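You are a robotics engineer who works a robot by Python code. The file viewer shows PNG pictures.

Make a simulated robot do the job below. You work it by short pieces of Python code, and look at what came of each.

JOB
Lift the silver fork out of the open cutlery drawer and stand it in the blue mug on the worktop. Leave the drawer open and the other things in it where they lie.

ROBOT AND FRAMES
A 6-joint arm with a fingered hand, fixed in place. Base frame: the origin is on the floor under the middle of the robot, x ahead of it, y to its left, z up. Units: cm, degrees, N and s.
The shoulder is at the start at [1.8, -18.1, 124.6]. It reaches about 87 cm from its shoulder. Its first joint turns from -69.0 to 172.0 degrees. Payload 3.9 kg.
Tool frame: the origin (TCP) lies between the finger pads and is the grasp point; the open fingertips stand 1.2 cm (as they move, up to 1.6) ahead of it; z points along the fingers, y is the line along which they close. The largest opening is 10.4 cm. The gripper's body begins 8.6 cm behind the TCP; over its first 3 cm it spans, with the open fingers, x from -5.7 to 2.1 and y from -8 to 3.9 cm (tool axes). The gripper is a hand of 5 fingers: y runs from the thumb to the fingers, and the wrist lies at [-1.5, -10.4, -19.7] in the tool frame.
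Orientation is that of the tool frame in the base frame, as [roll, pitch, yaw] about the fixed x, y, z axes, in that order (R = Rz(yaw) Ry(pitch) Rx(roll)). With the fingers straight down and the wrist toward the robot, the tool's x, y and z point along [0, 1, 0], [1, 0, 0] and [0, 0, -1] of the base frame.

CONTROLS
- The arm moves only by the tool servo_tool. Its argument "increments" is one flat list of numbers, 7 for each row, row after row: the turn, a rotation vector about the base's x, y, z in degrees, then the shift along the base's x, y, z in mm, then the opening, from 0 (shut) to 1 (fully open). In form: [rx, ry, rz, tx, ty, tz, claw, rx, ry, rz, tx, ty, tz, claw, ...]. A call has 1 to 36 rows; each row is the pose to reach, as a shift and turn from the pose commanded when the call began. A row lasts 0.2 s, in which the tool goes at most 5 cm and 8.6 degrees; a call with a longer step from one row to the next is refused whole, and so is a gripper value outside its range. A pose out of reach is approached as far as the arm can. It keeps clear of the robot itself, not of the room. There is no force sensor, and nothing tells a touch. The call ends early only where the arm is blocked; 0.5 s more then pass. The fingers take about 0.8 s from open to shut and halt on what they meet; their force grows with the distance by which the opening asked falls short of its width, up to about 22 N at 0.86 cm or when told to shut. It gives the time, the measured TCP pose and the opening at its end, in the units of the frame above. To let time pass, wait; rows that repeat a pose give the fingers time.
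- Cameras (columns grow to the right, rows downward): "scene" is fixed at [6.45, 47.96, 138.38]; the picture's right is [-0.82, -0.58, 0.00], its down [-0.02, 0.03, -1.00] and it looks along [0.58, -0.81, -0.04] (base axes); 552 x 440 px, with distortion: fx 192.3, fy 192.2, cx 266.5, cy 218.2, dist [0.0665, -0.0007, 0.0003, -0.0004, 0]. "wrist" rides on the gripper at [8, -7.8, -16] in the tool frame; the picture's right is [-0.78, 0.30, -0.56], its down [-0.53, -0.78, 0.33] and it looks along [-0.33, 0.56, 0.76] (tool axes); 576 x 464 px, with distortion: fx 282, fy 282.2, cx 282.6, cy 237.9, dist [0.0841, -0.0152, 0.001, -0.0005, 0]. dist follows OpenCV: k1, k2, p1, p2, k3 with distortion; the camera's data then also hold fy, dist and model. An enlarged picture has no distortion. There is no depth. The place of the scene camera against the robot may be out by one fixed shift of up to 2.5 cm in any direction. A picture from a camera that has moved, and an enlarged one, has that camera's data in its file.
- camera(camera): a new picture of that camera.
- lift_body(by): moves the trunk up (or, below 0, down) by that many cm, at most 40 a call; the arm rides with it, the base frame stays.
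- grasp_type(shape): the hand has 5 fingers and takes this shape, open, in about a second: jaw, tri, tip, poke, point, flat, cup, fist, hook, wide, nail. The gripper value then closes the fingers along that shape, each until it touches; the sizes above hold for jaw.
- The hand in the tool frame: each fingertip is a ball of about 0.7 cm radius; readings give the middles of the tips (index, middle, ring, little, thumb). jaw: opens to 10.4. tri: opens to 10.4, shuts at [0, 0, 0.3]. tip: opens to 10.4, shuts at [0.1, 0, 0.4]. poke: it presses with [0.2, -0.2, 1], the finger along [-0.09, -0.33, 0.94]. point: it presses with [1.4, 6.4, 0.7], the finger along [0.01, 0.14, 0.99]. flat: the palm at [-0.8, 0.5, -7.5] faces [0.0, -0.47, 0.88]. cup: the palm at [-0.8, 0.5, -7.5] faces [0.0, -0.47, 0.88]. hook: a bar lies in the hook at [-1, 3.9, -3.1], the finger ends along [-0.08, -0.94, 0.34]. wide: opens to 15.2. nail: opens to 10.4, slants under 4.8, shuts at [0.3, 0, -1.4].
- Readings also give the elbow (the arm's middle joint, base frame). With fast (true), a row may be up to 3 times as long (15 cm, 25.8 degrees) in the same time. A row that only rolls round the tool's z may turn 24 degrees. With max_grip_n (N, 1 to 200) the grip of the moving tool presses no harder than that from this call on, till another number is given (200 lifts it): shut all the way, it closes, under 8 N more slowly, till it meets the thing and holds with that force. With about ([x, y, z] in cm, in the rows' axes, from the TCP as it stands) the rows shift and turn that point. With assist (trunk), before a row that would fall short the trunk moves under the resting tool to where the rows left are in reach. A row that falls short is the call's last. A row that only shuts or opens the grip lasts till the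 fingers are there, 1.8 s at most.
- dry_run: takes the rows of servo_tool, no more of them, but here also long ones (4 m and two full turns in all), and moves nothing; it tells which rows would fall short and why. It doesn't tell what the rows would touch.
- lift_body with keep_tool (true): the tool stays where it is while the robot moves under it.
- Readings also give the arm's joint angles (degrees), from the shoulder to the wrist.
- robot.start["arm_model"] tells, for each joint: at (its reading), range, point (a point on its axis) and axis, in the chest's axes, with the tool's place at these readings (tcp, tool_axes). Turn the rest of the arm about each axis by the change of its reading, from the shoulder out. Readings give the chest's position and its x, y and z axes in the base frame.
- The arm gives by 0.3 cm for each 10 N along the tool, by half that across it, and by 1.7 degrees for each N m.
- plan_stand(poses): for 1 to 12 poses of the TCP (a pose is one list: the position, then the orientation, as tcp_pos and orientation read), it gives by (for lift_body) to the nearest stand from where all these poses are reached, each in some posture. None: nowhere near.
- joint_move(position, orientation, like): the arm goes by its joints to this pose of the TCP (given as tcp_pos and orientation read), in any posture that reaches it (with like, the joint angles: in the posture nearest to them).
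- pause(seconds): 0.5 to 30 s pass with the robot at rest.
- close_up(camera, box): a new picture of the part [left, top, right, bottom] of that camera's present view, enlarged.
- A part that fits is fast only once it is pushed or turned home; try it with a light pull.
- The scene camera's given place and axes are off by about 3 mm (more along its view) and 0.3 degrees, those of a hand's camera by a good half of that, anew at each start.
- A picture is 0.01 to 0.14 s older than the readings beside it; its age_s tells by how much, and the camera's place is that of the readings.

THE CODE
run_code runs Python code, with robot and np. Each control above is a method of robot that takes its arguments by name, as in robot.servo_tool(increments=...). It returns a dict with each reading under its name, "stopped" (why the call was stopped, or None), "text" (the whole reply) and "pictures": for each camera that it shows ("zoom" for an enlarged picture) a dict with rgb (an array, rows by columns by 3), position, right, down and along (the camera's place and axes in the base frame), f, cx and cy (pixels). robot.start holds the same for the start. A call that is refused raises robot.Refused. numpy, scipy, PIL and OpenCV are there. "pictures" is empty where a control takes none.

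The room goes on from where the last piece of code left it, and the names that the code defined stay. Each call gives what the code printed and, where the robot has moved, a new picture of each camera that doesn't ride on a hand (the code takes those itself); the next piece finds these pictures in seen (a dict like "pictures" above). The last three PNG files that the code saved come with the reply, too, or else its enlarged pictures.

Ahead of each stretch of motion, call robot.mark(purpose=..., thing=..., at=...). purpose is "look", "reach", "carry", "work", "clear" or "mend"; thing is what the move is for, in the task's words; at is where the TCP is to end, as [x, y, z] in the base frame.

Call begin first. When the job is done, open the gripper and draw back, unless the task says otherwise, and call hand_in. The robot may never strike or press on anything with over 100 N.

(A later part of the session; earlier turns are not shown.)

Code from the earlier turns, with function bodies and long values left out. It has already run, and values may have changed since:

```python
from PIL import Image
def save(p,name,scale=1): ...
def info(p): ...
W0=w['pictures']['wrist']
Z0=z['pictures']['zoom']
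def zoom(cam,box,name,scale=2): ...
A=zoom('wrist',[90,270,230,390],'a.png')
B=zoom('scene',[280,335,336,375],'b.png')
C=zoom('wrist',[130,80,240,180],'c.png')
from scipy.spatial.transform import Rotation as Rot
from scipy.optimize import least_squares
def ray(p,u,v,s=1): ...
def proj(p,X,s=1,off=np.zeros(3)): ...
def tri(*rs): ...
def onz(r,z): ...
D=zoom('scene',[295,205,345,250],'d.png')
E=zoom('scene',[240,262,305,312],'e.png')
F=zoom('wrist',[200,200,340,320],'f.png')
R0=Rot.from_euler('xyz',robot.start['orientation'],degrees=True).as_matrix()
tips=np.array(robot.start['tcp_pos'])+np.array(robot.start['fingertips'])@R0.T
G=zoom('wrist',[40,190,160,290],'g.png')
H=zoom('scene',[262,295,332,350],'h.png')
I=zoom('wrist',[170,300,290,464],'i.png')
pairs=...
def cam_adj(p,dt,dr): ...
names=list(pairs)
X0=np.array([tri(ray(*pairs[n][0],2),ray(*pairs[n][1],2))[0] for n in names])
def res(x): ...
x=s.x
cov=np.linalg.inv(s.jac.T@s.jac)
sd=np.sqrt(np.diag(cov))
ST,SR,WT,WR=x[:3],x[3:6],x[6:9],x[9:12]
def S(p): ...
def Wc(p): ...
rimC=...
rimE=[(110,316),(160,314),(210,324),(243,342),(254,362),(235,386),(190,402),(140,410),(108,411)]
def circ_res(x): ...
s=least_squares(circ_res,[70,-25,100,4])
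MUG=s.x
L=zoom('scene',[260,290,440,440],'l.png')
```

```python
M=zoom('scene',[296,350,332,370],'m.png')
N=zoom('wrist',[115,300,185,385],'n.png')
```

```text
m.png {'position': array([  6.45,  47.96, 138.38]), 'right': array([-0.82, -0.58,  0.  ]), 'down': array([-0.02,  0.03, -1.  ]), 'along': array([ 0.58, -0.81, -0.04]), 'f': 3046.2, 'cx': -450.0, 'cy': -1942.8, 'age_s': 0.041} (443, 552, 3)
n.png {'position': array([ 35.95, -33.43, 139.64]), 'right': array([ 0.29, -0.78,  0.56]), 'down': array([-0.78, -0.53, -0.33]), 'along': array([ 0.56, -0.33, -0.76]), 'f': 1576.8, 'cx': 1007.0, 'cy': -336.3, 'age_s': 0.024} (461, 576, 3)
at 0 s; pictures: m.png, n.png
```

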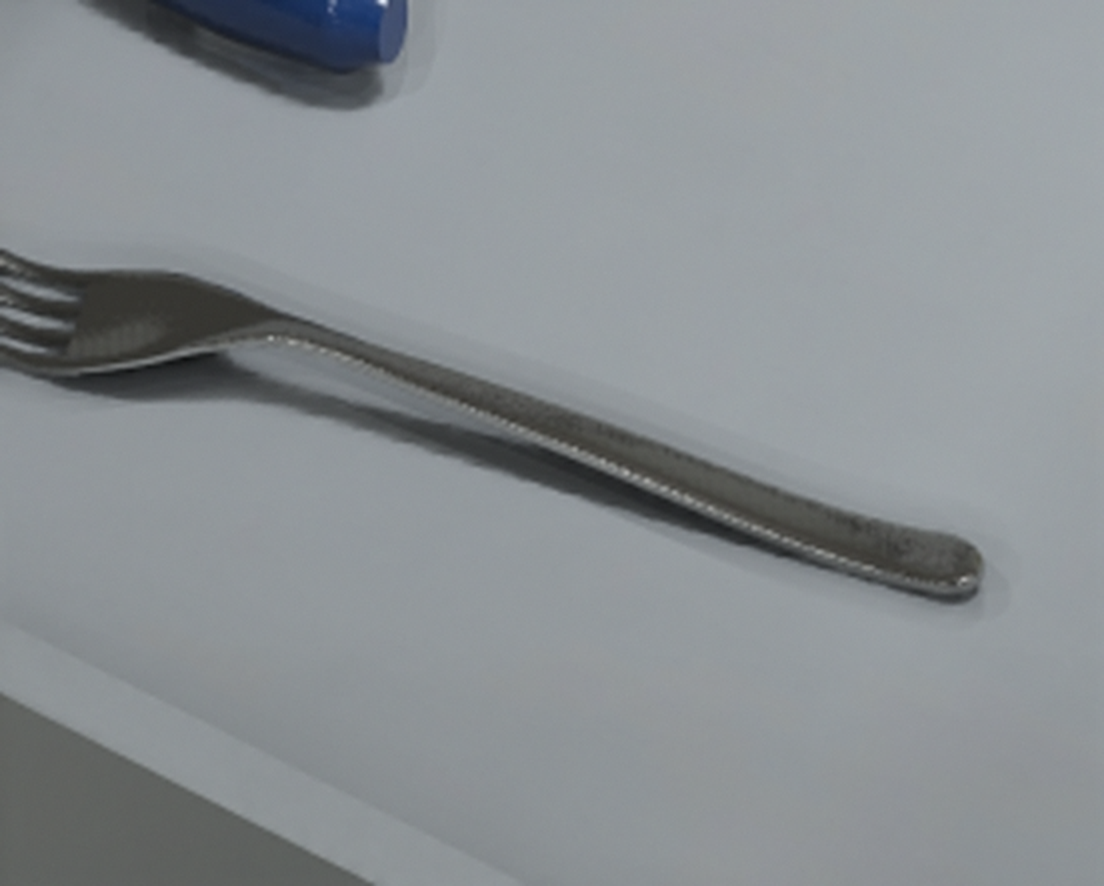

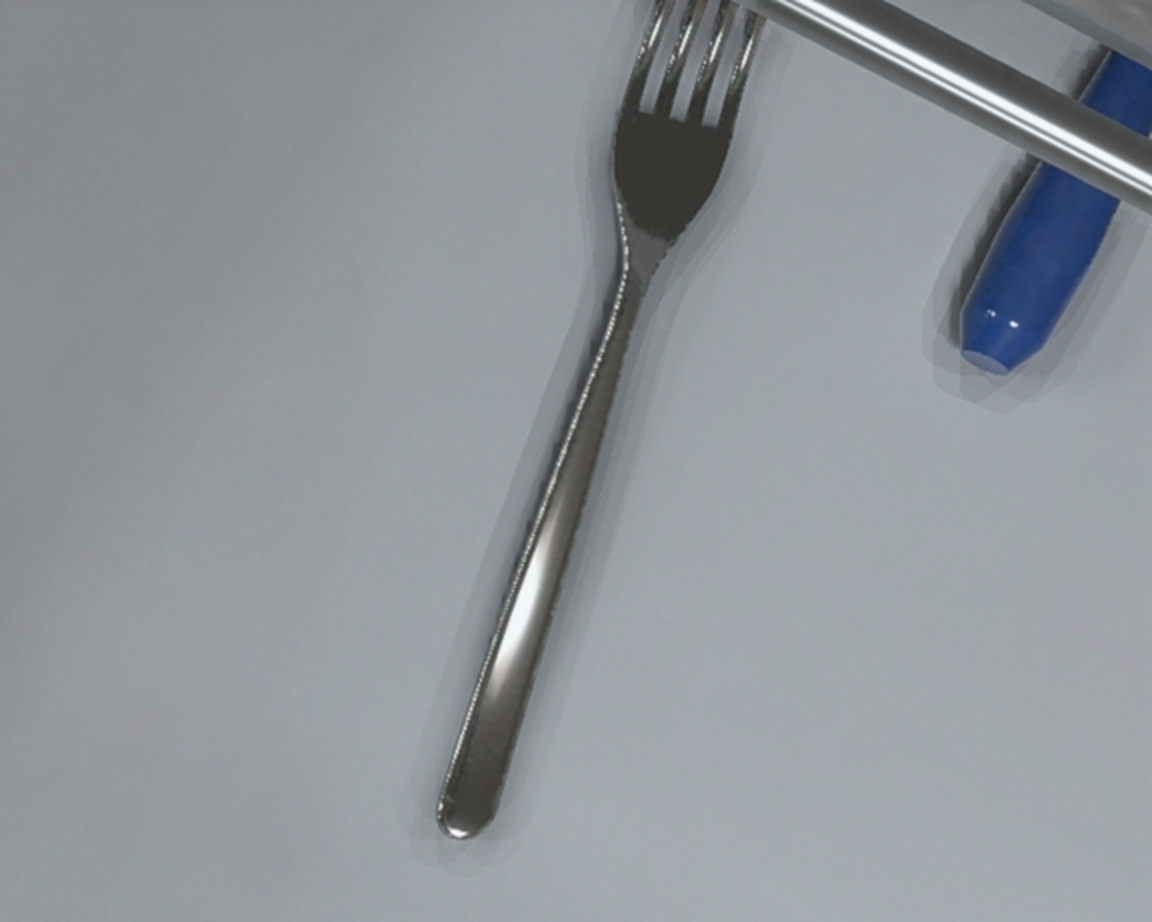

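```python
fe=np.array([38.54,-47.09,61.0]); ft=np.array([57.65,-42.55,62.8])
fd=ft-fe; fd[2]=0; fd/=np.linalg.norm(fd); fn=np.array([-fd[1],fd[0],0])
print('dir',np.degrees(np.arctan2(fd[1],fd[0])))
def onplane(r,P,n): o,d=r; return o+d*((P-o)@n)/(d@n)
for u,v in [(975,570),(900,553),(800,520),(700,479),(600,442),(500,406),(400,370),(330,343),(270,326),(200,318),(130,320),(75,324)]:
    P=onplane(ray(S(M),u,v,2),fe,fn); print(round((P-fe)@fd,2),round(P[2],2))
for (a,b) in [((440,800),(499,812)),((468,700),(526,712)),((500,600),(555,612)),((538,500),(584,512)),((577,400),(610,410)),((613,300),(637,306)),((615,160),(727,165))]:
    P=onz(ray(Wc(N),*a,2),61.6);Q=onz(ray(Wc(N),*b,2),61.6); print('s',round(((P+Q)/2-fe)@fd,2),'w',round((P-Q)@fn,2),'off',round(((P+Q)/2-fe)@fn,2))
am=robot.start['arm_model']
AT=np.array(am['at']);PT=np.array(am['point']);AX=np.array(am['axis']);RG=np.array(am['range'])
T0=np.array(am['tcp']);RT0=np.array(am['tool_axes']).T
def fk(q,cp,ca):
    Rc=np.array(ca).T; R=np.eye(3); t=np.zeros(3); pts=[]
    for i in range(7):
        pts.append(R@PT[i]+t)
        if i==2: continue
        Ri=Rot.from_rotvec(AX[i]/np.linalg.norm(AX[i])*np.radians(q[i]-AT[i])).as_matrix()
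        t=t+R@(PT[i]-Ri@PT[i]); R=R@Ri
    return np.array(cp)+Rc@(R@T0+t),Rc@R@RT0,np.array(cp)+np.array(pts)@Rc.T
print(fk(AT,robot.start['chest position'],robot.start['chest axes']))
def grasp_R(alpha):
    a=np.radians(alpha); z=np.array([0,0,-1.])*np.cos(a)+fd*np.sin(a); y=fn; return np.stack([np.cross(y,z),y,z],1)
def eul(R): return Rot.from_matrix(R).as_euler('xyz',degrees=True)
def place_R(alpha,yaw):
    Rr=Rot.from_rotvec(fn*np.pi/2).as_matrix()@grasp_R(alpha)
    h=np.degrees(np.arctan2(Rr[1,2],Rr[0,2]))
    return Rot.from_euler('z',yaw-h,degrees=True).as_matrix()@Rr
for al in(6,20):
    g=list(fe+fd*5.5+[0,0,0.6])+list(eul(grasp_R(al)))
    print(g,place_R(al,45))
    ps=[g,[74.2,-26.6,106]+list(eul(place_R(al,45))),[74.2,-26.6,118]+list(eul(place_R(al,45)))]
    print(robot.plan_stand(poses=[[float(v) for v in p] for p in ps])['text'])
```

```text
dir 13.364120798693579
0.08 61.07
1.26 61.0
2.85 61.09
4.47 61.32
6.1 61.47
7.75 61.62
9.42 61.76
10.6 61.9
11.62 61.91
12.82 61.71
14.03 61.33
14.98 60.99
s 0.54 w 1.2 off 0.06
s 2.46 w 1.2 off 0.12
s 4.43 w 1.15 off 0.12
s 6.47 w 0.99 off 0.07
s 8.58 w 0.73 off 0.04
s 10.77 w 0.53 off 0.03
s 13.92 w 2.38 off -0.04
(array([ 43.76, -40.85, 123.78]), array([[ 0.,  1.,  0.],
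       [ 1., -0., -0.],
       [-0.,  0., -1.]]), array([[  1.94, -11.14, 124.65],
       [  1.94, -18.11, 124.65],
       [  1.04, -26.49, 129.9 ],
       [  1.9 , -46.05, 142.64],
       [ 11.92, -44.65, 143.45],
       [ 33.3 , -42.28, 143.49],
       [ 36.62, -42.3 , 139.11]]))
[np.float64(43.891064457024854), np.float64(-45.81873717242843), np.float64(61.6), np.float64(-180.0), np.float64(6.000000000000009), np.float64(-166.63587920130644)] [[ 0.07  0.71  0.7 ]
 [ 0.07 -0.71  0.7 ]
 [ 0.99 -0.   -0.1 ]]
by: -30.0
[np.float64(43.891064457024854), np.float64(-45.81873717242843), np.float64(61.6), np.float64(-180.0), np.float64(19.99999999999999), np.float64(-166.63587920130644)] [[ 0.24  0.71  0.66]
 [ 0.24 -0.71  0.66]
 [ 0.94 -0.   -0.34]]
by: -20.0
at 0 s; pictures: scene
```

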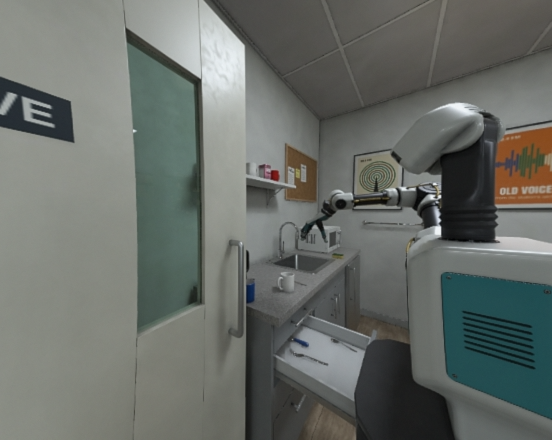

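```python
def ik(P,R,q0,cp,ca):
    idx=[0,1,3,4,5,6]
    def f(v):
        q=np.zeros(7);q[idx]=v; p,r,_=fk(q,cp,ca)
        return np.r_[p-P,30*Rot.from_matrix(r@R.T).as_rotvec()]
    s=least_squares(f,np.clip(np.array(q0)[idx],RG[idx,0]+.01,RG[idx,1]-.01),bounds=(RG[idx,0],RG[idx,1]))
    q=np.zeros(7);q[idx]=s.x; return q,np.linalg.norm(s.fun)
def pl(P,R): return [float(v) for v in list(P)+list(eul(R))]
for al in(12,15,18):
    G0=fe+fd*6.3+[0,0,0.8]
    ps=[pl(G0,grasp_R(al)),pl(G0+[-8,-1,4],grasp_R(al)),pl([74.2,-26.6,105],place_R(al+10,45)),pl([74.2,-26.6,118],place_R(al,45))]
    print(al,robot.plan_stand(poses=ps[:1])['text'],robot.plan_stand(poses=ps)['text'])
ca=robot.start['chest axes']
for dz in(-25,-30):
    cp=np.array(robot.start['chest position'])+[0,0,dz]
    for P,R in[(G0,grasp_R(15)),(G0+[-8,-1,4],grasp_R(15)),(G0+[-10,0,30],grasp_R(15)),(np.array([74.2,-26.6,118]),place_R(15,45)),(np.array([74.2,-26.6,105]),place_R(25,45)),(np.array([74.2,-26.6,105]),place_R(25,65))]:
        q,e=ik(P,R,AT,cp,ca); pts=fk(q,cp,ca)[2]
        print(dz,P,q,round(e,2),'elbow',pts[3],'wrist',pts[5])
print('knee',onplane(ray(S(L),578,620,2),np.array([0,10,0]),np.array([0,1.,0])),onplane(ray(S(L),665,348,2),np.array([0,-10,0]),np.array([0,1.,0])))
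print('front panel top',onplane(ray(S(L),706,253,2),np.array([0,-73.5,0]),np.array([0,1.,0])),onplane(ray(S(L),726,257,2),np.array([0,-73.5,0]),np.array([0,1.,0])))
```

```text
12 by: -30.0 by: -20.0
15 by: -30.0 by: -20.0
18 by: -20.0 by: -20.0
-25 [ 44.67 -45.63  61.8 ] [  30.18   45.94    0.     68.42   81.05 -106.04 -113.66] 0.0 elbow [ 15.51 -41.9   80.82] wrist [ 43.52 -56.64  81.24]
-25 [ 36.67 -46.63  65.8 ] [   3.48   71.74    0.     89.01  111.11  -88.08 -109.54] 0.0 elbow [  5.23 -49.54  89.37] wrist [ 35.52 -57.64  85.24]
-25 [ 34.67 -45.63  91.8 ] [ 20.41  98.27   0.    93.53 138.81 -98.18 -95.41] 0.04 elbow [  3.26 -50.86 105.12] wrist [ 33.57 -56.65 111.25]
-25 [ 74.2 -26.6 118. ] [-24.63 147.     0.    77.96  54.31  18.22 172.  ] 9.28 elbow [ 16.97 -36.13 123.18] wrist [ 48.18 -40.82 123.1 ]
-25 [ 74.2 -26.6 105. ] [-31.05 147.     0.    81.46  47.82  13.45 171.3 ] 8.8 elbow [ 19.51 -36.13 121.35] wrist [ 50.42 -39.19 116.02]
-25 [ 74.2 -26.6 105. ] [-40.14 147.     0.    73.95  67.91  34.55 144.68] 5.98 elbow [ 22.72 -36.13 118.3 ] wrist [ 52.82 -43.31 111.82]
-30 [ 44.67 -45.63  61.8 ] [  31.12   49.81    0.     74.28   86.45 -108.63 -107.12] 0.0 elbow [ 15.   -43.4   77.49] wrist [ 43.52 -56.64  81.24]
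-30 [ 36.67 -46.63  65.8 ] [   2.14   80.69    0.     91.63  119.97  -85.88 -108.06] 0.0 elbow [  4.96 -50.77  89.32] wrist [ 35.52 -57.64  85.24]
-30 [ 34.67 -45.63  91.8 ] [   6.61  117.79    0.     86.06  157.03  -93.78 -108.17] 0.0 elbow [  3.63 -47.39 110.28] wrist [ 33.52 -56.64 111.24]
-30 [ 74.2 -26.6 118. ] [-22.15 147.     0.    77.04  54.63  18.81 172.  ] 9.83 elbow [ 15.94 -36.13 118.8 ] wrist [ 47.06 -41.1  120.52]
-30 [ 74.2 -26.6 105. ] [-27.78 147.     0.    81.33  47.39  13.65 172.  ] 8.32 elbow [ 18.24 -36.13 117.31] wrist [ 49.41 -39.18 113.81]
-30 [ 74.2 -26.6 105. ] [-36.78 147.     0.    71.37  60.7   34.89 153.49] 6.33 elbow [ 21.59 -36.13 114.48] wrist [ 52.19 -43.2  111.06]
knee [ 15.69  10.   104.02] [ 16.26 -10.   101.03]
front panel top [ 22.01 -73.5   71.38] [ 20.43 -73.5   71.58]
at 0 s; pictures: scene
```

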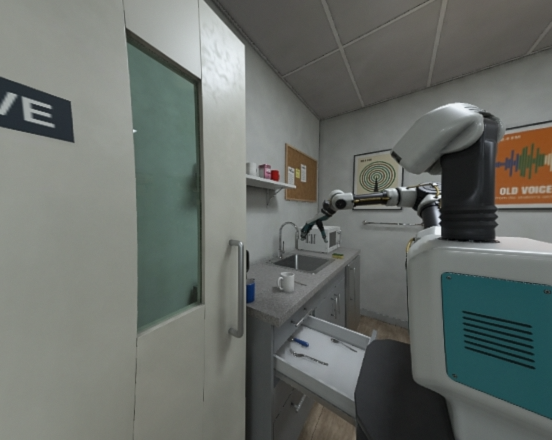

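```python
rng=np.random.default_rng(0)
def allik(P,R,cp,ca,n=25):
    out=[]
    for k in range(n):
        q0=rng.uniform(RG[:,0],RG[:,1]); q,e=ik(P,R,q0,cp,ca)
        if e<0.05 and not any(np.abs(q-o).max()<2 for o in out): out.append(q)
    return out
for dz in(-23,0):
  cp=np.array(robot.start['chest position'])+[0,0,dz]
  for yaw in(20,45,70):
    for P,al in[(np.array([74.2,-26.6,118]),15),(np.array([74.2,-26.6,105]),25)]:
        for q in allik(P,place_R(al,yaw),cp,ca,12):
            pts=fk(q,cp,ca)[2]; print(dz,yaw,P[2],np.round(q),'elbow',np.round(pts[3]),'wrist',np.round(pts[5]))
```

```text
-23 20 118.0 [ 78.  -1.   0.  70. -19. -70.  91.] elbow [ 35. -18.  97.] wrist [ 52. -23. 122.]
-23 20 105.0 [ 65.  -1.   0.  76. -21. -72.  88.] elbow [ 33. -17.  89.] wrist [ 53. -23. 112.]
-23 45 118.0 [  81.   24.    0.   58. -146.   64. -118.] elbow [ 32. -31.  99.] wrist [ 53. -33. 122.]
-23 45 118.0 [ 80.  11.   0.  70.  19. -72.  73.] elbow [ 34. -24.  98.] wrist [ 53. -33. 122.]
-23 45 105.0 [ 66.  11.   0.  78.  17. -72.  69.] elbow [ 33. -24.  90.] wrist [ 54. -32. 112.]
-23 45 105.0 [  67.   25.    0.   67. -147.   65. -120.] elbow [ 30. -32.  92.] wrist [ 54. -32. 112.]
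-23 70 118.0 [ 95.  19.   0.  40.  52. -73.  44.] elbow [ 33. -29. 107.] wrist [ 58. -41. 122.]
-23 70 118.0 [ 103.   24.    0.    6. -118.   63. -164.] elbow [ 31. -32. 111.] wrist [ 58. -41. 122.]
-23 70 105.0 [ 77.  19.   0.  57.  50. -75.  42.] elbow [ 33. -29.  97.] wrist [ 58. -40. 112.]
-23 70 105.0 [  80.   26.    0.   33. -119.   67. -160.] elbow [ 32. -33.  99.] wrist [ 58. -40. 112.]
0 20 118.0 [ 48.  -1.   0.  81. -23. -52.  99.] elbow [ 28. -18. 104.] wrist [ 52. -23. 122.]
0 20 105.0 [ 41.  -1.   0.  73. -27. -46. 100.] elbow [ 25. -18. 101.] wrist [ 53. -23. 112.]
0 45 118.0 [  50.   26.    0.   69. -136.   44. -121.] elbow [ 26. -33. 107.] wrist [ 53. -33. 122.]
0 45 118.0 [ 49.  13.   0.  83.  22. -53.  72.] elbow [ 28. -25. 105.] wrist [ 53. -33. 122.]
0 45 105.0 [ 42.  11.   0.  77.  20. -47.  65.] elbow [ 25. -24. 102.] wrist [ 54. -32. 112.]
0 45 105.0 [  43.   24.    0.   63. -137.   39. -131.] elbow [ 24. -31. 104.] wrist [ 54. -32. 112.]
0 70 118.0 [  64.   26.    0.   36. -100.   57. -168.] elbow [ 30. -32. 113.] wrist [ 58. -41. 122.]
0 70 118.0 [ 61.  22.   0.  63.  64. -62.  39.] elbow [ 30. -31. 111.] wrist [ 58. -41. 122.]
0 70 105.0 [ 55.  20.   0.  56.  61. -58.  26.] elbow [ 29. -29. 108.] wrist [ 58. -40. 112.]
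at 0 s; pictures: none, as the robot has not moved
```

```python
from scipy.spatial.transform import Slerp
from scipy.interpolate import PchipInterpolator, CubicSpline
def slerp(Ra,Rb,t): return Rot.from_rotvec(Rot.from_matrix(Rb@Ra.T).as_rotvec()*t).as_matrix()@Ra
def track(path,q,cp,ca,every=2):
    for i,(P,R) in enumerate(path):
        q,e=ik(P,R,q,cp,ca); pts=fk(q,cp,ca)[2]
        cam=P+R@[8,-7.8,-16]; a,b=pts[4],pts[5]; t=np.clip((cam-a)@(b-a)/((b-a)@(b-a)),0,1)
        if i%every==0 or i==len(path)-1 or e>0.05: print(i,np.round(P,1),np.round(q),round(e,2),'elb',np.round(pts[3]),'wr',np.round(pts[5],1),'cam-forearm',round(np.linalg.norm(cam-a-t*(b-a)),1))
    return q
for dz in(-20,-23):
    cp=np.array(robot.start['chest position'])+[0,0,dz]
    Ps=np.array([43.74,-41.27,123.45+dz]); Rg=grasp_R(16)
    path=[(Ps+(G0-Rg[:,2]*20-Ps)*t,slerp(R0,Rg,t)) for t in np.linspace(0,1,9)]+[(G0-Rg[:,2]*d,Rg) for d in(15,10,5,0)]
    q=track(path,AT,cp,ca)
for al in(14,15,16,17,18,20):
    print(al,[robot.plan_stand(poses=[pl(G0+[0,0,dz],grasp_R(al))])['text'] for dz in(-1,0,1,3,5)])
```

```text
0 [ 43.7 -41.3 103.4] [ 12. 121.   0. 116. 105. -53.  29.] 0.0 elb [  2. -47. 122.] wr [ 33.3 -42.8 123.2] cam-forearm 10.5
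2 [ 42.6 -42.7  97.8] [ 24.  92.   0. 113. 100. -70.  -3.] 1.17 elb [  4. -51. 107.] wr [ 33.8 -47.8 117.7] cam-forearm 10.5
3 [ 42.1 -43.4  95. ] [ 18.  95.   0. 108. 110. -66. -23.] 1.9 elb [  4. -51. 108.] wr [ 34.9 -50.3 114.9] cam-forearm 10.0
4 [ 41.5 -44.1  92.2] [ 12.  97.   0. 103. 121. -65. -45.] 1.93 elb [  4. -51. 109.] wr [ 35.6 -52.7 111.8] cam-forearm 9.3
5 [ 41.  -44.8  89.4] [  6.  98.   0.  98. 130. -66. -66.] 1.38 elb [  5. -51. 110.] wr [ 35.8 -54.7 108.7] cam-forearm 8.5
6 [ 40.4 -45.5  86.6] [  1.  99.   0.  95. 136. -69. -84.] 0.42 elb [  5. -51. 110.] wr [ 35.8 -56.1 105.7] cam-forearm 8.0
8 [ 39.3 -46.9  81. ] [  19.   73.    0.   89.  113.  -99. -101.] 0.0 elb [  8. -50.  96.] wr [ 37.8 -58.  100.4] cam-forearm 5.5
10 [ 42.  -46.3  71.4] [  22.   57.    0.   80.   95. -103. -107.] 0.0 elb [ 11. -46.  89.] wr [ 40.5 -57.4  90.8] cam-forearm 6.2
12 [ 44.7 -45.6  61.8] [  30.   42.    0.   60.   76. -102. -122.] 0.0 elb [ 16. -40.  85.] wr [ 43.2 -56.7  81.2] cam-forearm 7.9
0 [ 43.7 -41.3 100.4] [ 12. 121.   0. 116. 105. -53.  29.] 0.0 elb [  2. -47. 119.] wr [ 33.3 -42.8 120.2] cam-forearm 10.5
2 [ 42.6 -42.7  95.6] [ 25.  93.   0. 113. 100. -71.  -2.] 0.94 elb [  4. -51. 104.] wr [ 33.5 -47.8 115.3] cam-forearm 10.5
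3 [ 42.1 -43.4  93.2] [ 20.  95.   0. 108. 110. -68. -23.] 1.61 elb [  4. -51. 105.] wr [ 34.6 -50.3 113. ] cam-forearm 9.9
4 [ 41.5 -44.1  90.7] [ 15.  97.   0. 103. 121. -67. -44.] 1.65 elb [  4. -51. 106.] wr [ 35.2 -52.7 110.3] cam-forearm 9.0
5 [ 41.  -44.8  88.3] [ 10.  98.   0.  98. 130. -68. -64.] 1.17 elb [  4. -51. 107.] wr [ 35.5 -54.7 107.6] cam-forearm 8.1
6 [ 40.4 -45.5  85.9] [  5.  99.   0.  95. 135. -72. -82.] 0.31 elb [  5. -51. 107.] wr [ 35.6 -56.1 105. ] cam-forearm 7.5
8 [ 39.3 -46.9  81. ] [  22.   75.    0.   89.  115. -102.  -98.] 0.0 elb [  8. -50.  94.] wr [ 37.8 -58.  100.4] cam-forearm 5.0
10 [ 42.  -46.3  71.4] [  24.   59.    0.   82.   98. -104. -104.] 0.0 elb [ 11. -47.  87.] wr [ 40.5 -57.4  90.8] cam-forearm 5.7
12 [ 44.7 -45.6  61.8] [  29.   45.    0.   66.   80. -104. -117.] 0.0 elb [ 15. -41.  82.] wr [ 43.2 -56.7  81.2] cam-forearm 7.3
14 ['by: -30.0', 'by: -30.0', 'by: -30.0', 'by: -30.0', 'by: -20.0']
15 ['by: -30.0', 'by: -30.0', 'by: -30.0', 'by: -20.0', 'by: -20.0']
16 ['by: -30.0', 'by: -30.0', 'by: -20.0', 'by: -20.0', 'by: -20.0']
17 ['by: -30.0', 'by: -20.0', 'by: -20.0', 'by: -20.0', 'by: -20.0']
18 ['by: -20.0', 'by: -20.0', 'by: -20.0', 'by: -20.0', 'by: -20.0']
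20 ['by: -20.0', 'by: -20.0', 'by: -20.0', 'by: -20.0', 'by: -20.0']
at 0 s; pictures: scene
```

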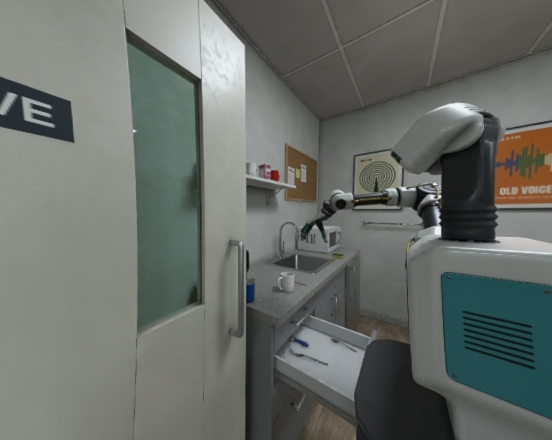

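```python
def rows_from(path,P0,Rc,claws):
    out=[]
    if np.isscalar(claws): claws=[claws]*len(path)
    for (P,R),c in zip(path,claws):
        out+=list(np.degrees(Rot.from_matrix(R@Rc.T).as_rotvec()))+list((np.array(P)-P0)*10)+[c]
    return [round(float(v),3) for v in out]
P0=np.array(robot.start['tcp_pos'])
for dz in(22,):
    Rg=grasp_R(16); Gs=G0+[0,0,dz]
    path=[(P0+(Gs-Rg[:,2]*20-P0)*t,slerp(R0,Rg,t)) for t in np.linspace(0,1,15)[1:]]+[(Gs-Rg[:,2]*d,Rg) for d in(16,12,8,4,0)]
    r=robot.dry_run(increments=rows_from(path,P0,R0,1.0)); print(r['text'])
cp=np.array(robot.start['chest position'])+[0,0,-22]
for q in allik(G0,grasp_R(16),cp,ca,30):
    pts=fk(q,cp,ca)[2]; print(np.round(q),'elbow',np.round(pts[3]),'wrist',np.round(pts[5]))
```

```text
would fall short: row 3, 4, 5, 6, 7, 8, 9, 10, 11, 12, 13, 14, 15, 16, 17, 18, 19 (row 3: the arm can't take that pose from this posture; short by 1.1 cm and 5.0 degrees; another posture of the arm reaches the last pose; with assist the robot looks for a place from which the rows are in reach)
fingertips at the last pose, as now bent (base frame): [[42.8, -40.0, 83.5], [44.4, -39.5, 83.9], [45.9, -39.2, 84.7], [46.8, -39.2, 87.0], [46.1, -51.3, 83.8]]
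[  30.   44.    0.   64.   79. -103. -118.] elbow [ 16. -41.  83.] wrist [ 43. -57.  81.]
[  34.   46.    0.   37. -107.  101.   36.] elbow [ 17. -42.  85.] wrist [ 43. -57.  81.]
at 0 s; pictures: scene
```

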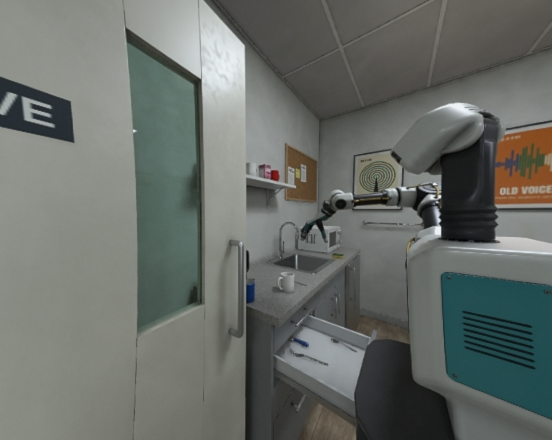

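```python
from PIL import ImageDraw
def fk_full(q,cp,ca):
    Rc=np.array(ca).T; R=np.eye(3); t=np.zeros(3); pts=[];axs=[]
    for i in range(7):
        pts.append(R@PT[i]+t); axs.append(R@AX[i])
        if i==2: continue
        Ri=Rot.from_rotvec(AX[i]/np.linalg.norm(AX[i])*np.radians(q[i]-AT[i])).as_matrix()
        t=t+R@(PT[i]-Ri@PT[i]); R=R@Ri
    return np.array(cp)+Rc@(R@T0+t),Rc@R@RT0,np.array(cp)+np.array(pts)@Rc.T,np.array(axs)@Rc.T
def spheres(q,cp,ca):
    P,R,p,a=fk_full(q,cp,ca); W6=p[4]+a[4]*((p[5]-p[4])@a[4]); o=[]
    for t in np.linspace(0,1,6): o.append(('upper',p[1]+(p[3]-p[1])*t,5.5))
    o.append(('elbow',p[4]+a[4]*((p[3]-p[4])@a[4]),5.5))
    for t in np.linspace(0,1,6): o.append(('fore',p[4]+(W6-p[4])*t,4.0))
    o.append(('j6',W6,5.0))
    for d in(-2,2,5.5): o.append(('j7',p[5]+a[6]*d,4.6))
    o.append(('cam',P+R@[8.3,-8.5,-17],2.6))
    for c,r in[([-1.5,-3,-10.5],4.2),([-1.5,0,-8],4.3),([0.5,3,-6],2),([-3.8,3,-6],2),([0.5,-3.5,-6],2),([0.6,3,0.3],1),([-1.1,3,.3],1),([-4.3,4,-2],1.2),([0,-3,.3],1)]: o.append(('hand',P+R@c,r))
    return o
O=zoom('scene',[295,170,385,245],'o.png')
im=Image.open('o.png'); d=ImageDraw.Draw(im)
for n,c,r in spheres(AT,robot.start['chest position'],ca):
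    u,v=proj(S(O),c,2)[0]; rr=r*2*O['f']/((c-S(O)['position'])@O['along']); d.ellipse([u-rr,v-rr,u+rr,v+rr],outline='yellow')
im.save('o.png')
boxes={'worktop':([51.8,-200,86.7],[116,-21.9,90.8]),'bar':([51.3,-59.4,78.3],[55.5,-38.7,79.8]),'cab':([55.3,-200,69.5],[116,-23,87]),'front':([20.3,-74,55],[23.5,-23.4,72]),'wallL':([22,-28.7,58],[56,-27.3,69.5]),'wallR':([22,-70,58],[56,-68,69.5]),'door':([62,-14.8,0],[68.5,80,220]),'doorhandle':([56,-10,90],[64,-2,130]),'wmug':([59,-54,90],[67.5,-43,100.4]),'kettle':([83,-55,90],[104,-26,120])}
def clear(q,cp,ca,skip=()):
    best={}
    for n,c,r in spheres(q,cp,ca):
        for b,(lo,hi) in boxes.items():
            if b in skip: continue
            dd=np.linalg.norm(np.maximum(np.maximum(np.array(lo)-c,c-np.array(hi)),0))-r
            best[(n,b)]=min(best.get((n,b),99),dd)
    return [(k,round(float(v),1)) for k,v in sorted(best.items(),key=lambda kv:kv[1])[:3]]
for dz in(-22,-25):
  cp=np.array(robot.start['chest position'])+[0,0,dz]
  for al in(14,17,20):
    for qg in([30,44,0,64,79,-103,-118],[34,46,0,37,-107,101,36]):
        q,e=ik(G0,grasp_R(al),qg,cp,ca); print(dz,al,np.round(q),round(e,2),clear(q,cp,ca))
```

```text
o.png {'position': array([  6.45,  47.96, 138.38]), 'right': array([-0.82, -0.58,  0.  ]), 'down': array([-0.02,  0.03, -1.  ]), 'along': array([ 0.58, -0.81, -0.04]), 'f': 1139.9, 'cx': -151.2, 'cy': 284.2, 'age_s': 0.041} (443, 552, 3)
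-22 14 [  32.   43.    0.   63.   76. -105. -118.] 0.0 [(('j6', 'worktop'), 2.2), (('j7', 'bar'), 2.7), (('fore', 'worktop'), 3.2)]
-22 14 [  36.   45.    0.   35. -110.  102.   37.] 0.0 [(('j7', 'bar'), 2.7), (('j7', 'worktop'), 4.3), (('hand', 'bar'), 5.0)]
-22 17 [  29.   45.    0.   65.   80. -102. -119.] 0.0 [(('j6', 'worktop'), 3.3), (('j7', 'bar'), 3.5), (('j6', 'bar'), 4.3)]
-22 17 [  33.   46.    0.   37. -106.  100.   36.] 0.0 [(('j7', 'bar'), 3.5), (('fore', 'front'), 4.6), (('j7', 'worktop'), 5.4)]
-22 20 [  26.   46.    0.   67.   83.  -99. -120.] 0.0 [(('j7', 'bar'), 4.3), (('j6', 'worktop'), 4.3), (('j6', 'bar'), 5.1)]
-22 20 [  30.   47.    0.   39. -102.   98.   35.] 0.0 [(('fore', 'front'), 3.9), (('j7', 'bar'), 4.3), (('j6', 'wallR'), 5.6)]
-25 14 [  31.   45.    0.   68.   80. -107. -113.] 0.0 [(('elbow', 'front'), 2.4), (('j6', 'worktop'), 2.6), (('j7', 'bar'), 2.7)]
-25 14 [  35.   47.    0.   40. -108.  105.   41.] 0.0 [(('j7', 'bar'), 2.7), (('fore', 'front'), 3.4), (('elbow', 'front'), 3.8)]
-25 17 [  28.   47.    0.   70.   83. -104. -114.] 0.0 [(('elbow', 'front'), 3.3), (('j7', 'bar'), 3.5), (('j6', 'worktop'), 3.7)]
-25 17 [  33.   48.    0.   42. -104.  102.   40.] 0.0 [(('fore', 'front'), 3.1), (('j7', 'bar'), 3.5), (('elbow', 'front'), 4.2)]
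-25 20 [  26.   49.    0.   72.   87. -100. -116.] 0.0 [(('j7', 'bar'), 4.3), (('elbow', 'front'), 4.3), (('j6', 'worktop'), 4.8)]
-25 20 [  30.   49.    0.   44. -100.  100.   39.] 0.0 [(('fore', 'front'), 2.6), (('j7', 'bar'), 4.3), (('elbow', 'front'), 4.6)]
at 0 s; pictures: o.png
```

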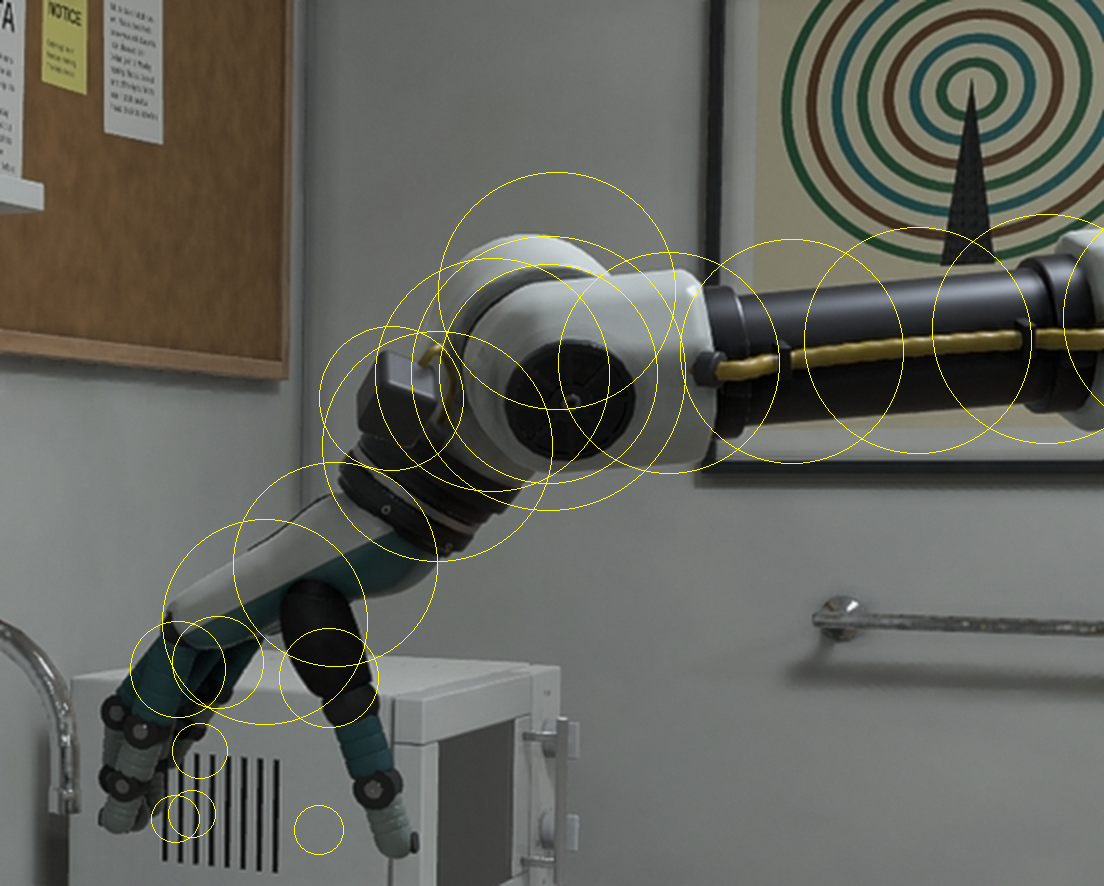

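```python
cp=np.array(robot.start['chest position'])+[0,0,-22]
Rg=grasp_R(16)
for back in(8,12,16):
    Pp=G0-Rg[:,2]*back
    qp,e=ik(Pp,Rg,[30,44,0,64,79,-103,-118],cp,ca); print('pre',Pp,np.round(qp),e)
    for t in np.linspace(0,1,9):
        q=AT+(qp-AT)*t; print('  ',np.round(fk(q,cp,ca)[0],1),clear(q,cp,ca))
```

```text
pre [ 42.52 -46.14  69.49] [  24.   55.    0.   79.   94. -104. -107.] 2.088589373326274e-14
   [ 43.8 -40.8 101.8] [(('hand', 'wmug'), 10.5), (('hand', 'worktop'), 10.8), (('hand', 'cab'), 15.8)]
   [ 43.4 -44.8  99.9] [(('hand', 'worktop'), 9.3), (('hand', 'wmug'), 9.9), (('hand', 'cab'), 14.4)]
   [ 42.9 -48.3  97.2] [(('hand', 'worktop'), 7.3), (('hand', 'wmug'), 9.6), (('hand', 'cab'), 12.4)]
   [ 42.5 -51.   93.6] [(('hand', 'worktop'), 5.0), (('hand', 'wmug'), 9.6), (('hand', 'cab'), 10.1)]
   [ 42.2 -52.7  89.3] [(('hand', 'worktop'), 2.6), (('hand', 'cab'), 7.3), (('hand', 'wmug'), 9.8)]
   [ 42.  -53.2  84.4] [(('hand', 'worktop'), 2.9), (('hand', 'bar'), 6.4), (('hand', 'cab'), 6.4)]
   [ 42.1 -52.3  79.3] [(('hand', 'bar'), 3.3), (('hand', 'worktop'), 4.1), (('hand', 'cab'), 7.0)]
   [ 42.3 -50.   74.3] [(('hand', 'bar'), 4.0), (('hand', 'worktop'), 6.2), (('j7', 'worktop'), 6.9)]
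   [ 42.5 -46.1  69.5] [(('hand', 'bar'), 5.2), (('j7', 'worktop'), 5.9), (('j6', 'worktop'), 6.3)]
pre [ 41.45 -46.4   73.34] [  22.   62.    0.   84.  101. -103. -103.] 4.716930912885629e-13
   [ 43.8 -40.8 101.8] [(('hand', 'wmug'), 10.5), (('hand', 'worktop'), 10.8), (('hand', 'cab'), 15.8)]
   [ 43.1 -44.3  99.9] [(('hand', 'worktop'), 9.3), (('hand', 'wmug'), 10.1), (('hand', 'cab'), 14.4)]
   [ 42.5 -47.3  97.2] [(('hand', 'worktop'), 7.6), (('hand', 'wmug'), 10.0), (('hand', 'cab'), 12.8)]
   [ 41.9 -49.6  94. ] [(('hand', 'worktop'), 5.5), (('hand', 'wmug'), 10.2), (('hand', 'cab'), 10.7)]
   [ 41.5 -51.1  90.3] [(('hand', 'worktop'), 3.5), (('hand', 'cab'), 8.3), (('hand', 'wmug'), 10.5)]
   [ 41.2 -51.6  86.2] [(('hand', 'worktop'), 3.7), (('hand', 'cab'), 7.3), (('hand', 'bar'), 8.2)]
   [ 41.2 -51.   81.8] [(('hand', 'worktop'), 4.8), (('hand', 'bar'), 5.4), (('hand', 'cab'), 7.9)]
   [ 41.3 -49.3  77.5] [(('hand', 'bar'), 4.9), (('hand', 'worktop'), 6.4), (('j7', 'worktop'), 8.0)]
   [ 41.5 -46.4  73.3] [(('hand', 'bar'), 6.3), (('j7', 'worktop'), 6.8), (('hand', 'worktop'), 7.2)]
pre [ 40.38 -46.65  77.18] [  21.   68.    0.   87.  108. -102. -101.] 2.257938974288714e-14
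   [ 43.8 -40.8 101.8] [(('hand', 'wmug'), 10.5), (('hand', 'worktop'), 10.8), (('hand', 'cab'), 15.8)]
   [ 42.9 -43.9  99.9] [(('hand', 'worktop'), 9.4), (('hand', 'wmug'), 10.2), (('hand', 'cab'), 14.6)]
   [ 42.1 -46.5  97.5] [(('hand', 'worktop'), 8.0), (('hand', 'wmug'), 10.3), (('hand', 'cab'), 13.2)]
   [ 41.4 -48.5  94.7] [(('hand', 'worktop'), 6.3), (('hand', 'wmug'), 10.7), (('hand', 'cab'), 11.4)]
   [ 40.8 -49.8  91.5] [(('hand', 'worktop'), 4.5), (('hand', 'cab'), 9.5), (('hand', 'wmug'), 11.1)]
   [ 40.4 -50.4  88. ] [(('hand', 'worktop'), 4.5), (('hand', 'cab'), 8.4), (('hand', 'bar'), 10.1)]
   [ 40.2 -50.1  84.3] [(('hand', 'worktop'), 5.3), (('hand', 'bar'), 7.7), (('hand', 'cab'), 8.8)]
   [ 40.3 -48.8  80.7] [(('hand', 'bar'), 6.6), (('hand', 'worktop'), 6.8), (('j7', 'worktop'), 9.8)]
   [ 40.4 -46.7  77.2] [(('hand', 'bar'), 7.2), (('hand', 'worktop'), 7.9), (('j7', 'worktop'), 8.0)]
at 0 s; pictures: none, as the robot has not moved
```

```python
robot.mark(purpose='reach',thing='silver fork',at=[44.7,-45.6,61.8])
r=robot.grasp_type(shape='tri'); print(r['text'])
r=robot.lift_body(by=-22); print(r['text'])
W1=robot.camera(camera='wrist')['pictures']['wrist']; save(W1,'w1.png',2)
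A1=robot.close_up(camera='scene',box=[270,215,370,300])['pictures']['zoom']; save(A1,'a1.png',2)
```

```text
t: 0.9
tcp_pos: [43.75, -41.26, 123.49]
orientation: [-179.9, -0.1, 89.8]
grip_width: 10.21
shape: tri
fingertips: [[0.96, 5.87, 0.28], [-0.95, 5.91, 0.39], [-2.5, -0.7, -4.98], [-3.56, -0.87, -5.63], [-0.01, -5.88, 0.21]]
joint angles: [11.4, 122.6, 0.0, 116.4, 106.5, -51.4, 28.8]
elbow: [1.89, -45.97, 142.72]
trunk travel left (down, up): [-35.0, 10.7]
chest position: [-2.03, -0.44, 124.67]
chest axes: [[0.9995, 0.0001, -0.0319], [0.0, 1.0, 0.0038], [0.0319, -0.0038, 0.9995]]
t: 4.1
tcp_pos: [45.39, -41.29, 98.14]
orientation: [-176.2, -0.2, 89.8]
grip_width: 10.21
shape: tri
fingertips: [[0.96, 5.87, 0.28], [-0.95, 5.91, 0.39], [-2.55, -0.71, -5.58], [-3.72, -0.83, -6.16], [0.07, -6.01, 0.1]]
joint angles: [50.6, 88.9, 0.0, 123.1, 89.6, -91.6, 33.3]
elbow: [11.13, -51.31, 101.65]
trunk travel left (down, up): [-13.0, 32.7]
chest position: [4.54, -0.4, 101.35]
chest axes: [[0.96, 0.0011, -0.2801], [0.0, 1.0, 0.0039], [0.2801, -0.0037, 0.96]]
the hand was carried 1.7 cm aside
at 4 s; pictures: scene, w1.png, a1.png
```

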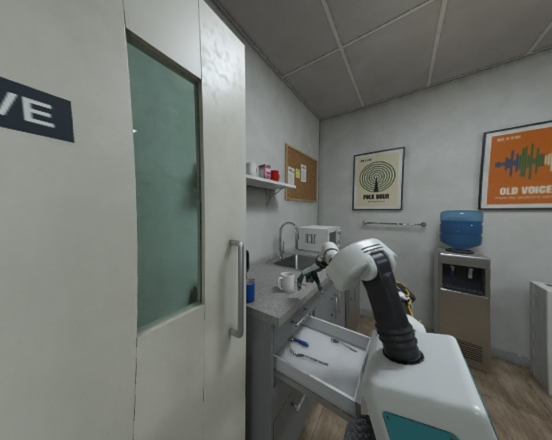

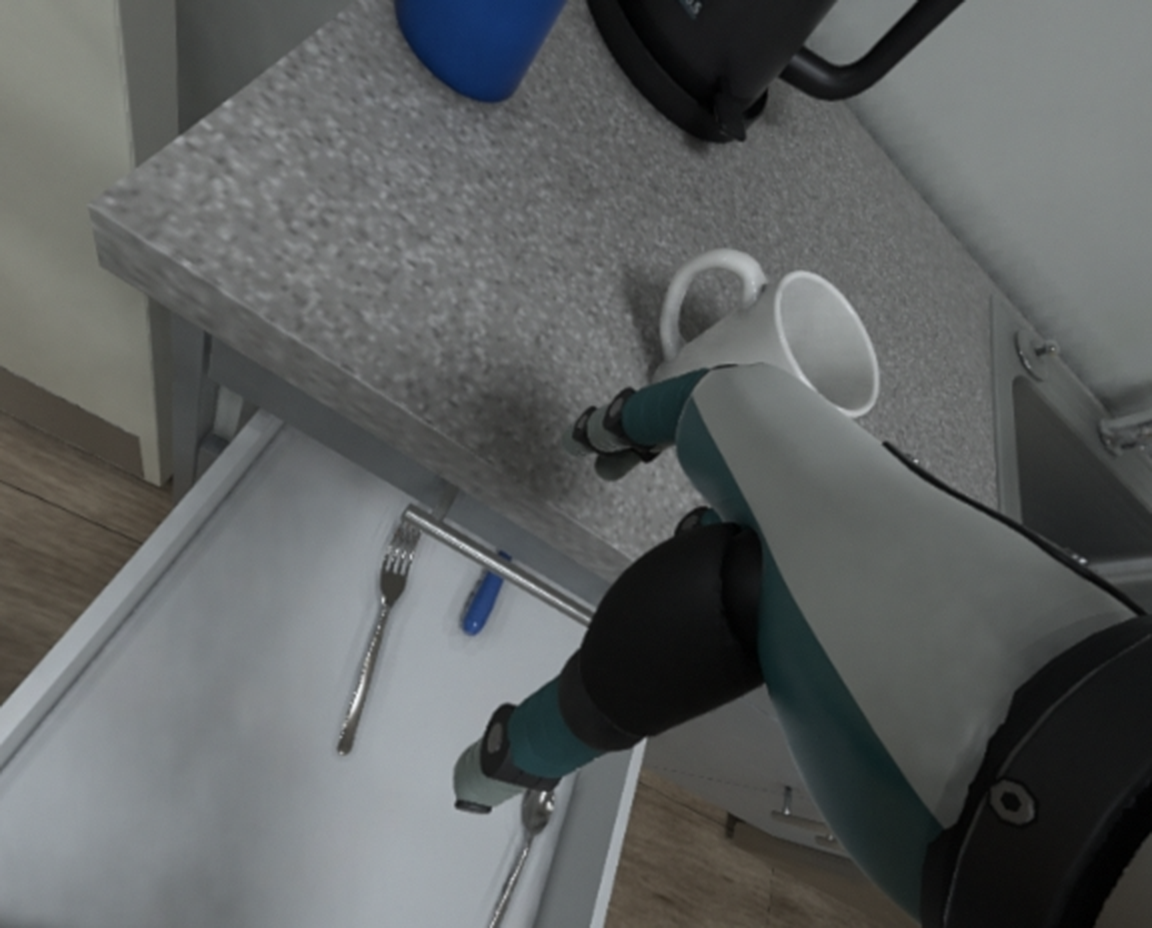

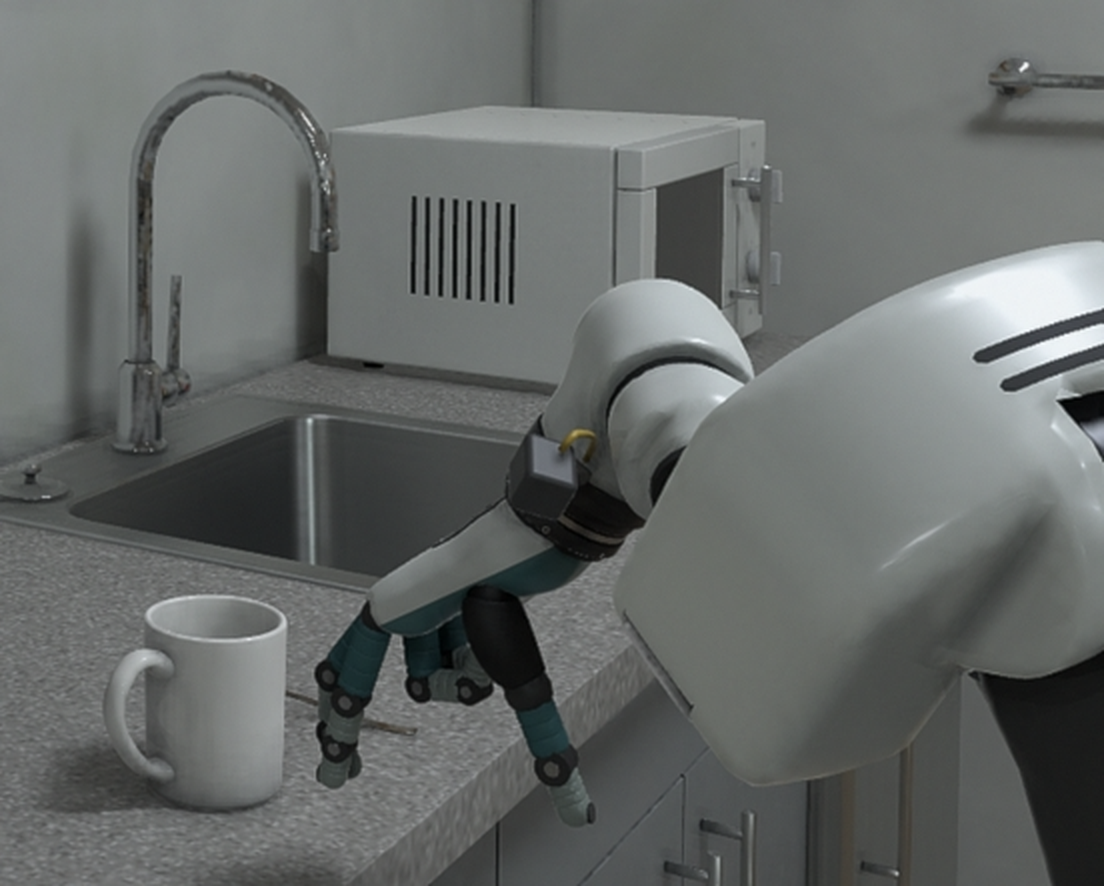

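```python
def state(r):
    global P,R,Q,CP,CA,TIPS
    P=np.array(r['tcp_pos']);R=Rot.from_euler('xyz',r['orientation'],degrees=True).as_matrix();Q=np.array(r['joint angles']);CP=np.array(r['chest position']);CA=r['chest axes'];TIPS=P+np.array(r['fingertips'])@R.T
state(r); print(fk(Q,CP,CA)[0],P)
def track(path,q,every=1,skip=()):
    for i,(Pp,Rp) in enumerate(path):
        q,e=ik(Pp,Rp,q,CP,CA); pts=fk(q,CP,CA)[2]
        if i%every==0 or i==len(path)-1 or e>0.05: print(i,np.round(Pp,1),np.round(q),round(e,2),'elb',np.round(pts[3]),clear(q,CP,CA,skip)[:2])
    return q
for al in(14,16,18):
  Rg=grasp_R(al)
  for back in(0,5,10,16):
    for qg in([30,44,0,64,79,-103,-118],[34,46,0,37,-107,101,36]):
        q,e=ik(G0-Rg[:,2]*back,Rg,qg,CP,CA); print(al,back,np.round(q),round(e,2),np.round(fk(q,CP,CA)[2][3]),clear(q,CP,CA)[:2])
```

```text
[ 45.35 -40.77  98.45] [ 45.39 -41.29  98.14]
14 0 [  25.   59.    0.   84.   98.  -95. -110.] 0.0 [ 14. -46.  84.] [(('j7', 'bar'), 2.7), (('j6', 'worktop'), 3.0)]
14 0 [ 29.  55.   0.  57. -90.  99.  46.] 0.0 [ 16. -45.  83.] [(('j7', 'bar'), 2.7), (('fore', 'front'), 3.9)]
14 5 [  20.   70.    0.   90.  109.  -90. -107.] 0.0 [ 12. -49.  89.] [(('j7', 'bar'), 4.0), (('hand', 'bar'), 4.0)]
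14 5 [ 25.  62.   0.  65. -81.  98.  51.] 0.0 [ 14. -47.  86.] [(('j7', 'bar'), 4.0), (('hand', 'bar'), 4.0)]
14 10 [  12.   85.    0.   93.  124.  -82. -109.] 0.0 [ 11. -51.  97.] [(('hand', 'bar'), 5.2), (('j7', 'worktop'), 5.4)]
14 10 [ 19.  71.   0.  70. -71.  96.  55.] 0.0 [ 12. -49.  90.] [(('hand', 'bar'), 5.2), (('j7', 'worktop'), 5.4)]
14 16 [   8.   98.    0.   91.  138.  -81. -113.] 1.33 [ 12. -51. 105.] [(('hand', 'bar'), 5.5), (('j7', 'worktop'), 5.5)]
14 16 [ 10.  85.   0.  74. -55.  92.  54.] 0.7 [ 11. -51.  97.] [(('hand', 'bar'), 6.0), (('j7', 'worktop'), 6.2)]
16 0 [  23.   61.    0.   84.  100.  -92. -111.] 0.0 [ 13. -47.  85.] [(('j7', 'bar'), 3.2), (('j6', 'worktop'), 3.6)]
16 0 [ 27.  56.   0.  58. -87.  97.  45.] 0.0 [ 15. -46.  83.] [(('j7', 'bar'), 3.2), (('fore', 'front'), 3.9)]
16 5 [  16.   73.    0.   90.  113.  -86. -110.] 0.0 [ 11. -50.  91.] [(('hand', 'bar'), 4.6), (('j7', 'bar'), 4.6)]
16 5 [ 22.  64.   0.  66. -78.  95.  50.] 0.0 [ 13. -48.  86.] [(('hand', 'bar'), 4.6), (('j7', 'bar'), 4.6)]
16 10 [  -3.   99.    0.   92.  141.  -70. -122.] 0.05 [ 13. -51. 104.] [(('hand', 'bar'), 5.7), (('j6', 'worktop'), 5.7)]
16 10 [ 13.  75.   0.  72. -64.  91.  51.] 0.0 [ 11. -50.  92.] [(('hand', 'bar'), 5.8), (('j7', 'worktop'), 6.3)]
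16 16 [   7.   98.    0.   90.  139.  -81. -116.] 2.17 [ 12. -51. 105.] [(('hand', 'bar'), 5.5), (('j7', 'worktop'), 5.6)]
16 16 [  9.  85.   0.  73. -54.  92.  52.] 1.54 [ 11. -51.  97.] [(('hand', 'bar'), 6.0), (('j7', 'worktop'), 6.3)]
18 0 [  21.   62.    0.   85.  102.  -89. -113.] 0.0 [ 13. -47.  85.] [(('j7', 'bar'), 3.7), (('j6', 'worktop'), 4.2)]
18 0 [ 25.  57.   0.  59. -84.  95.  44.] 0.0 [ 14. -46.  83.] [(('fore', 'front'), 3.7), (('j7', 'bar'), 3.7)]
18 5 [  13.   76.    0.   91.  117.  -81. -113.] 0.0 [ 11. -50.  92.] [(('hand', 'bar'), 5.1), (('j7', 'bar'), 5.3)]
18 5 [ 18.  66.   0.  67. -74.  92.  48.] 0.0 [ 12. -48.  87.] [(('hand', 'bar'), 5.1), (('j7', 'bar'), 5.3)]
18 10 [  -4.   99.    0.   91.  143.  -69. -125.] 0.67 [ 13. -51. 104.] [(('j6', 'worktop'), 5.7), (('hand', 'bar'), 5.8)]
18 10 [ -2.  84.   0.  75. -50.  80.  44.] 0.07 [ 10. -51.  96.] [(('hand', 'bar'), 6.3), (('j7', 'worktop'), 7.0)]
18 16 [   6.   99.    0.   89.  141.  -81. -119.] 2.98 [ 12. -51. 105.] [(('hand', 'bar'), 5.5), (('j7', 'worktop'), 5.7)]
18 16 [  8.  85.   0.  72. -53.  91.  49.] 2.37 [ 11. -51.  97.] [(('hand', 'bar'), 6.0), (('j7', 'worktop'), 6.4)]
at 4 s; pictures: none, as the robot has not moved
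```

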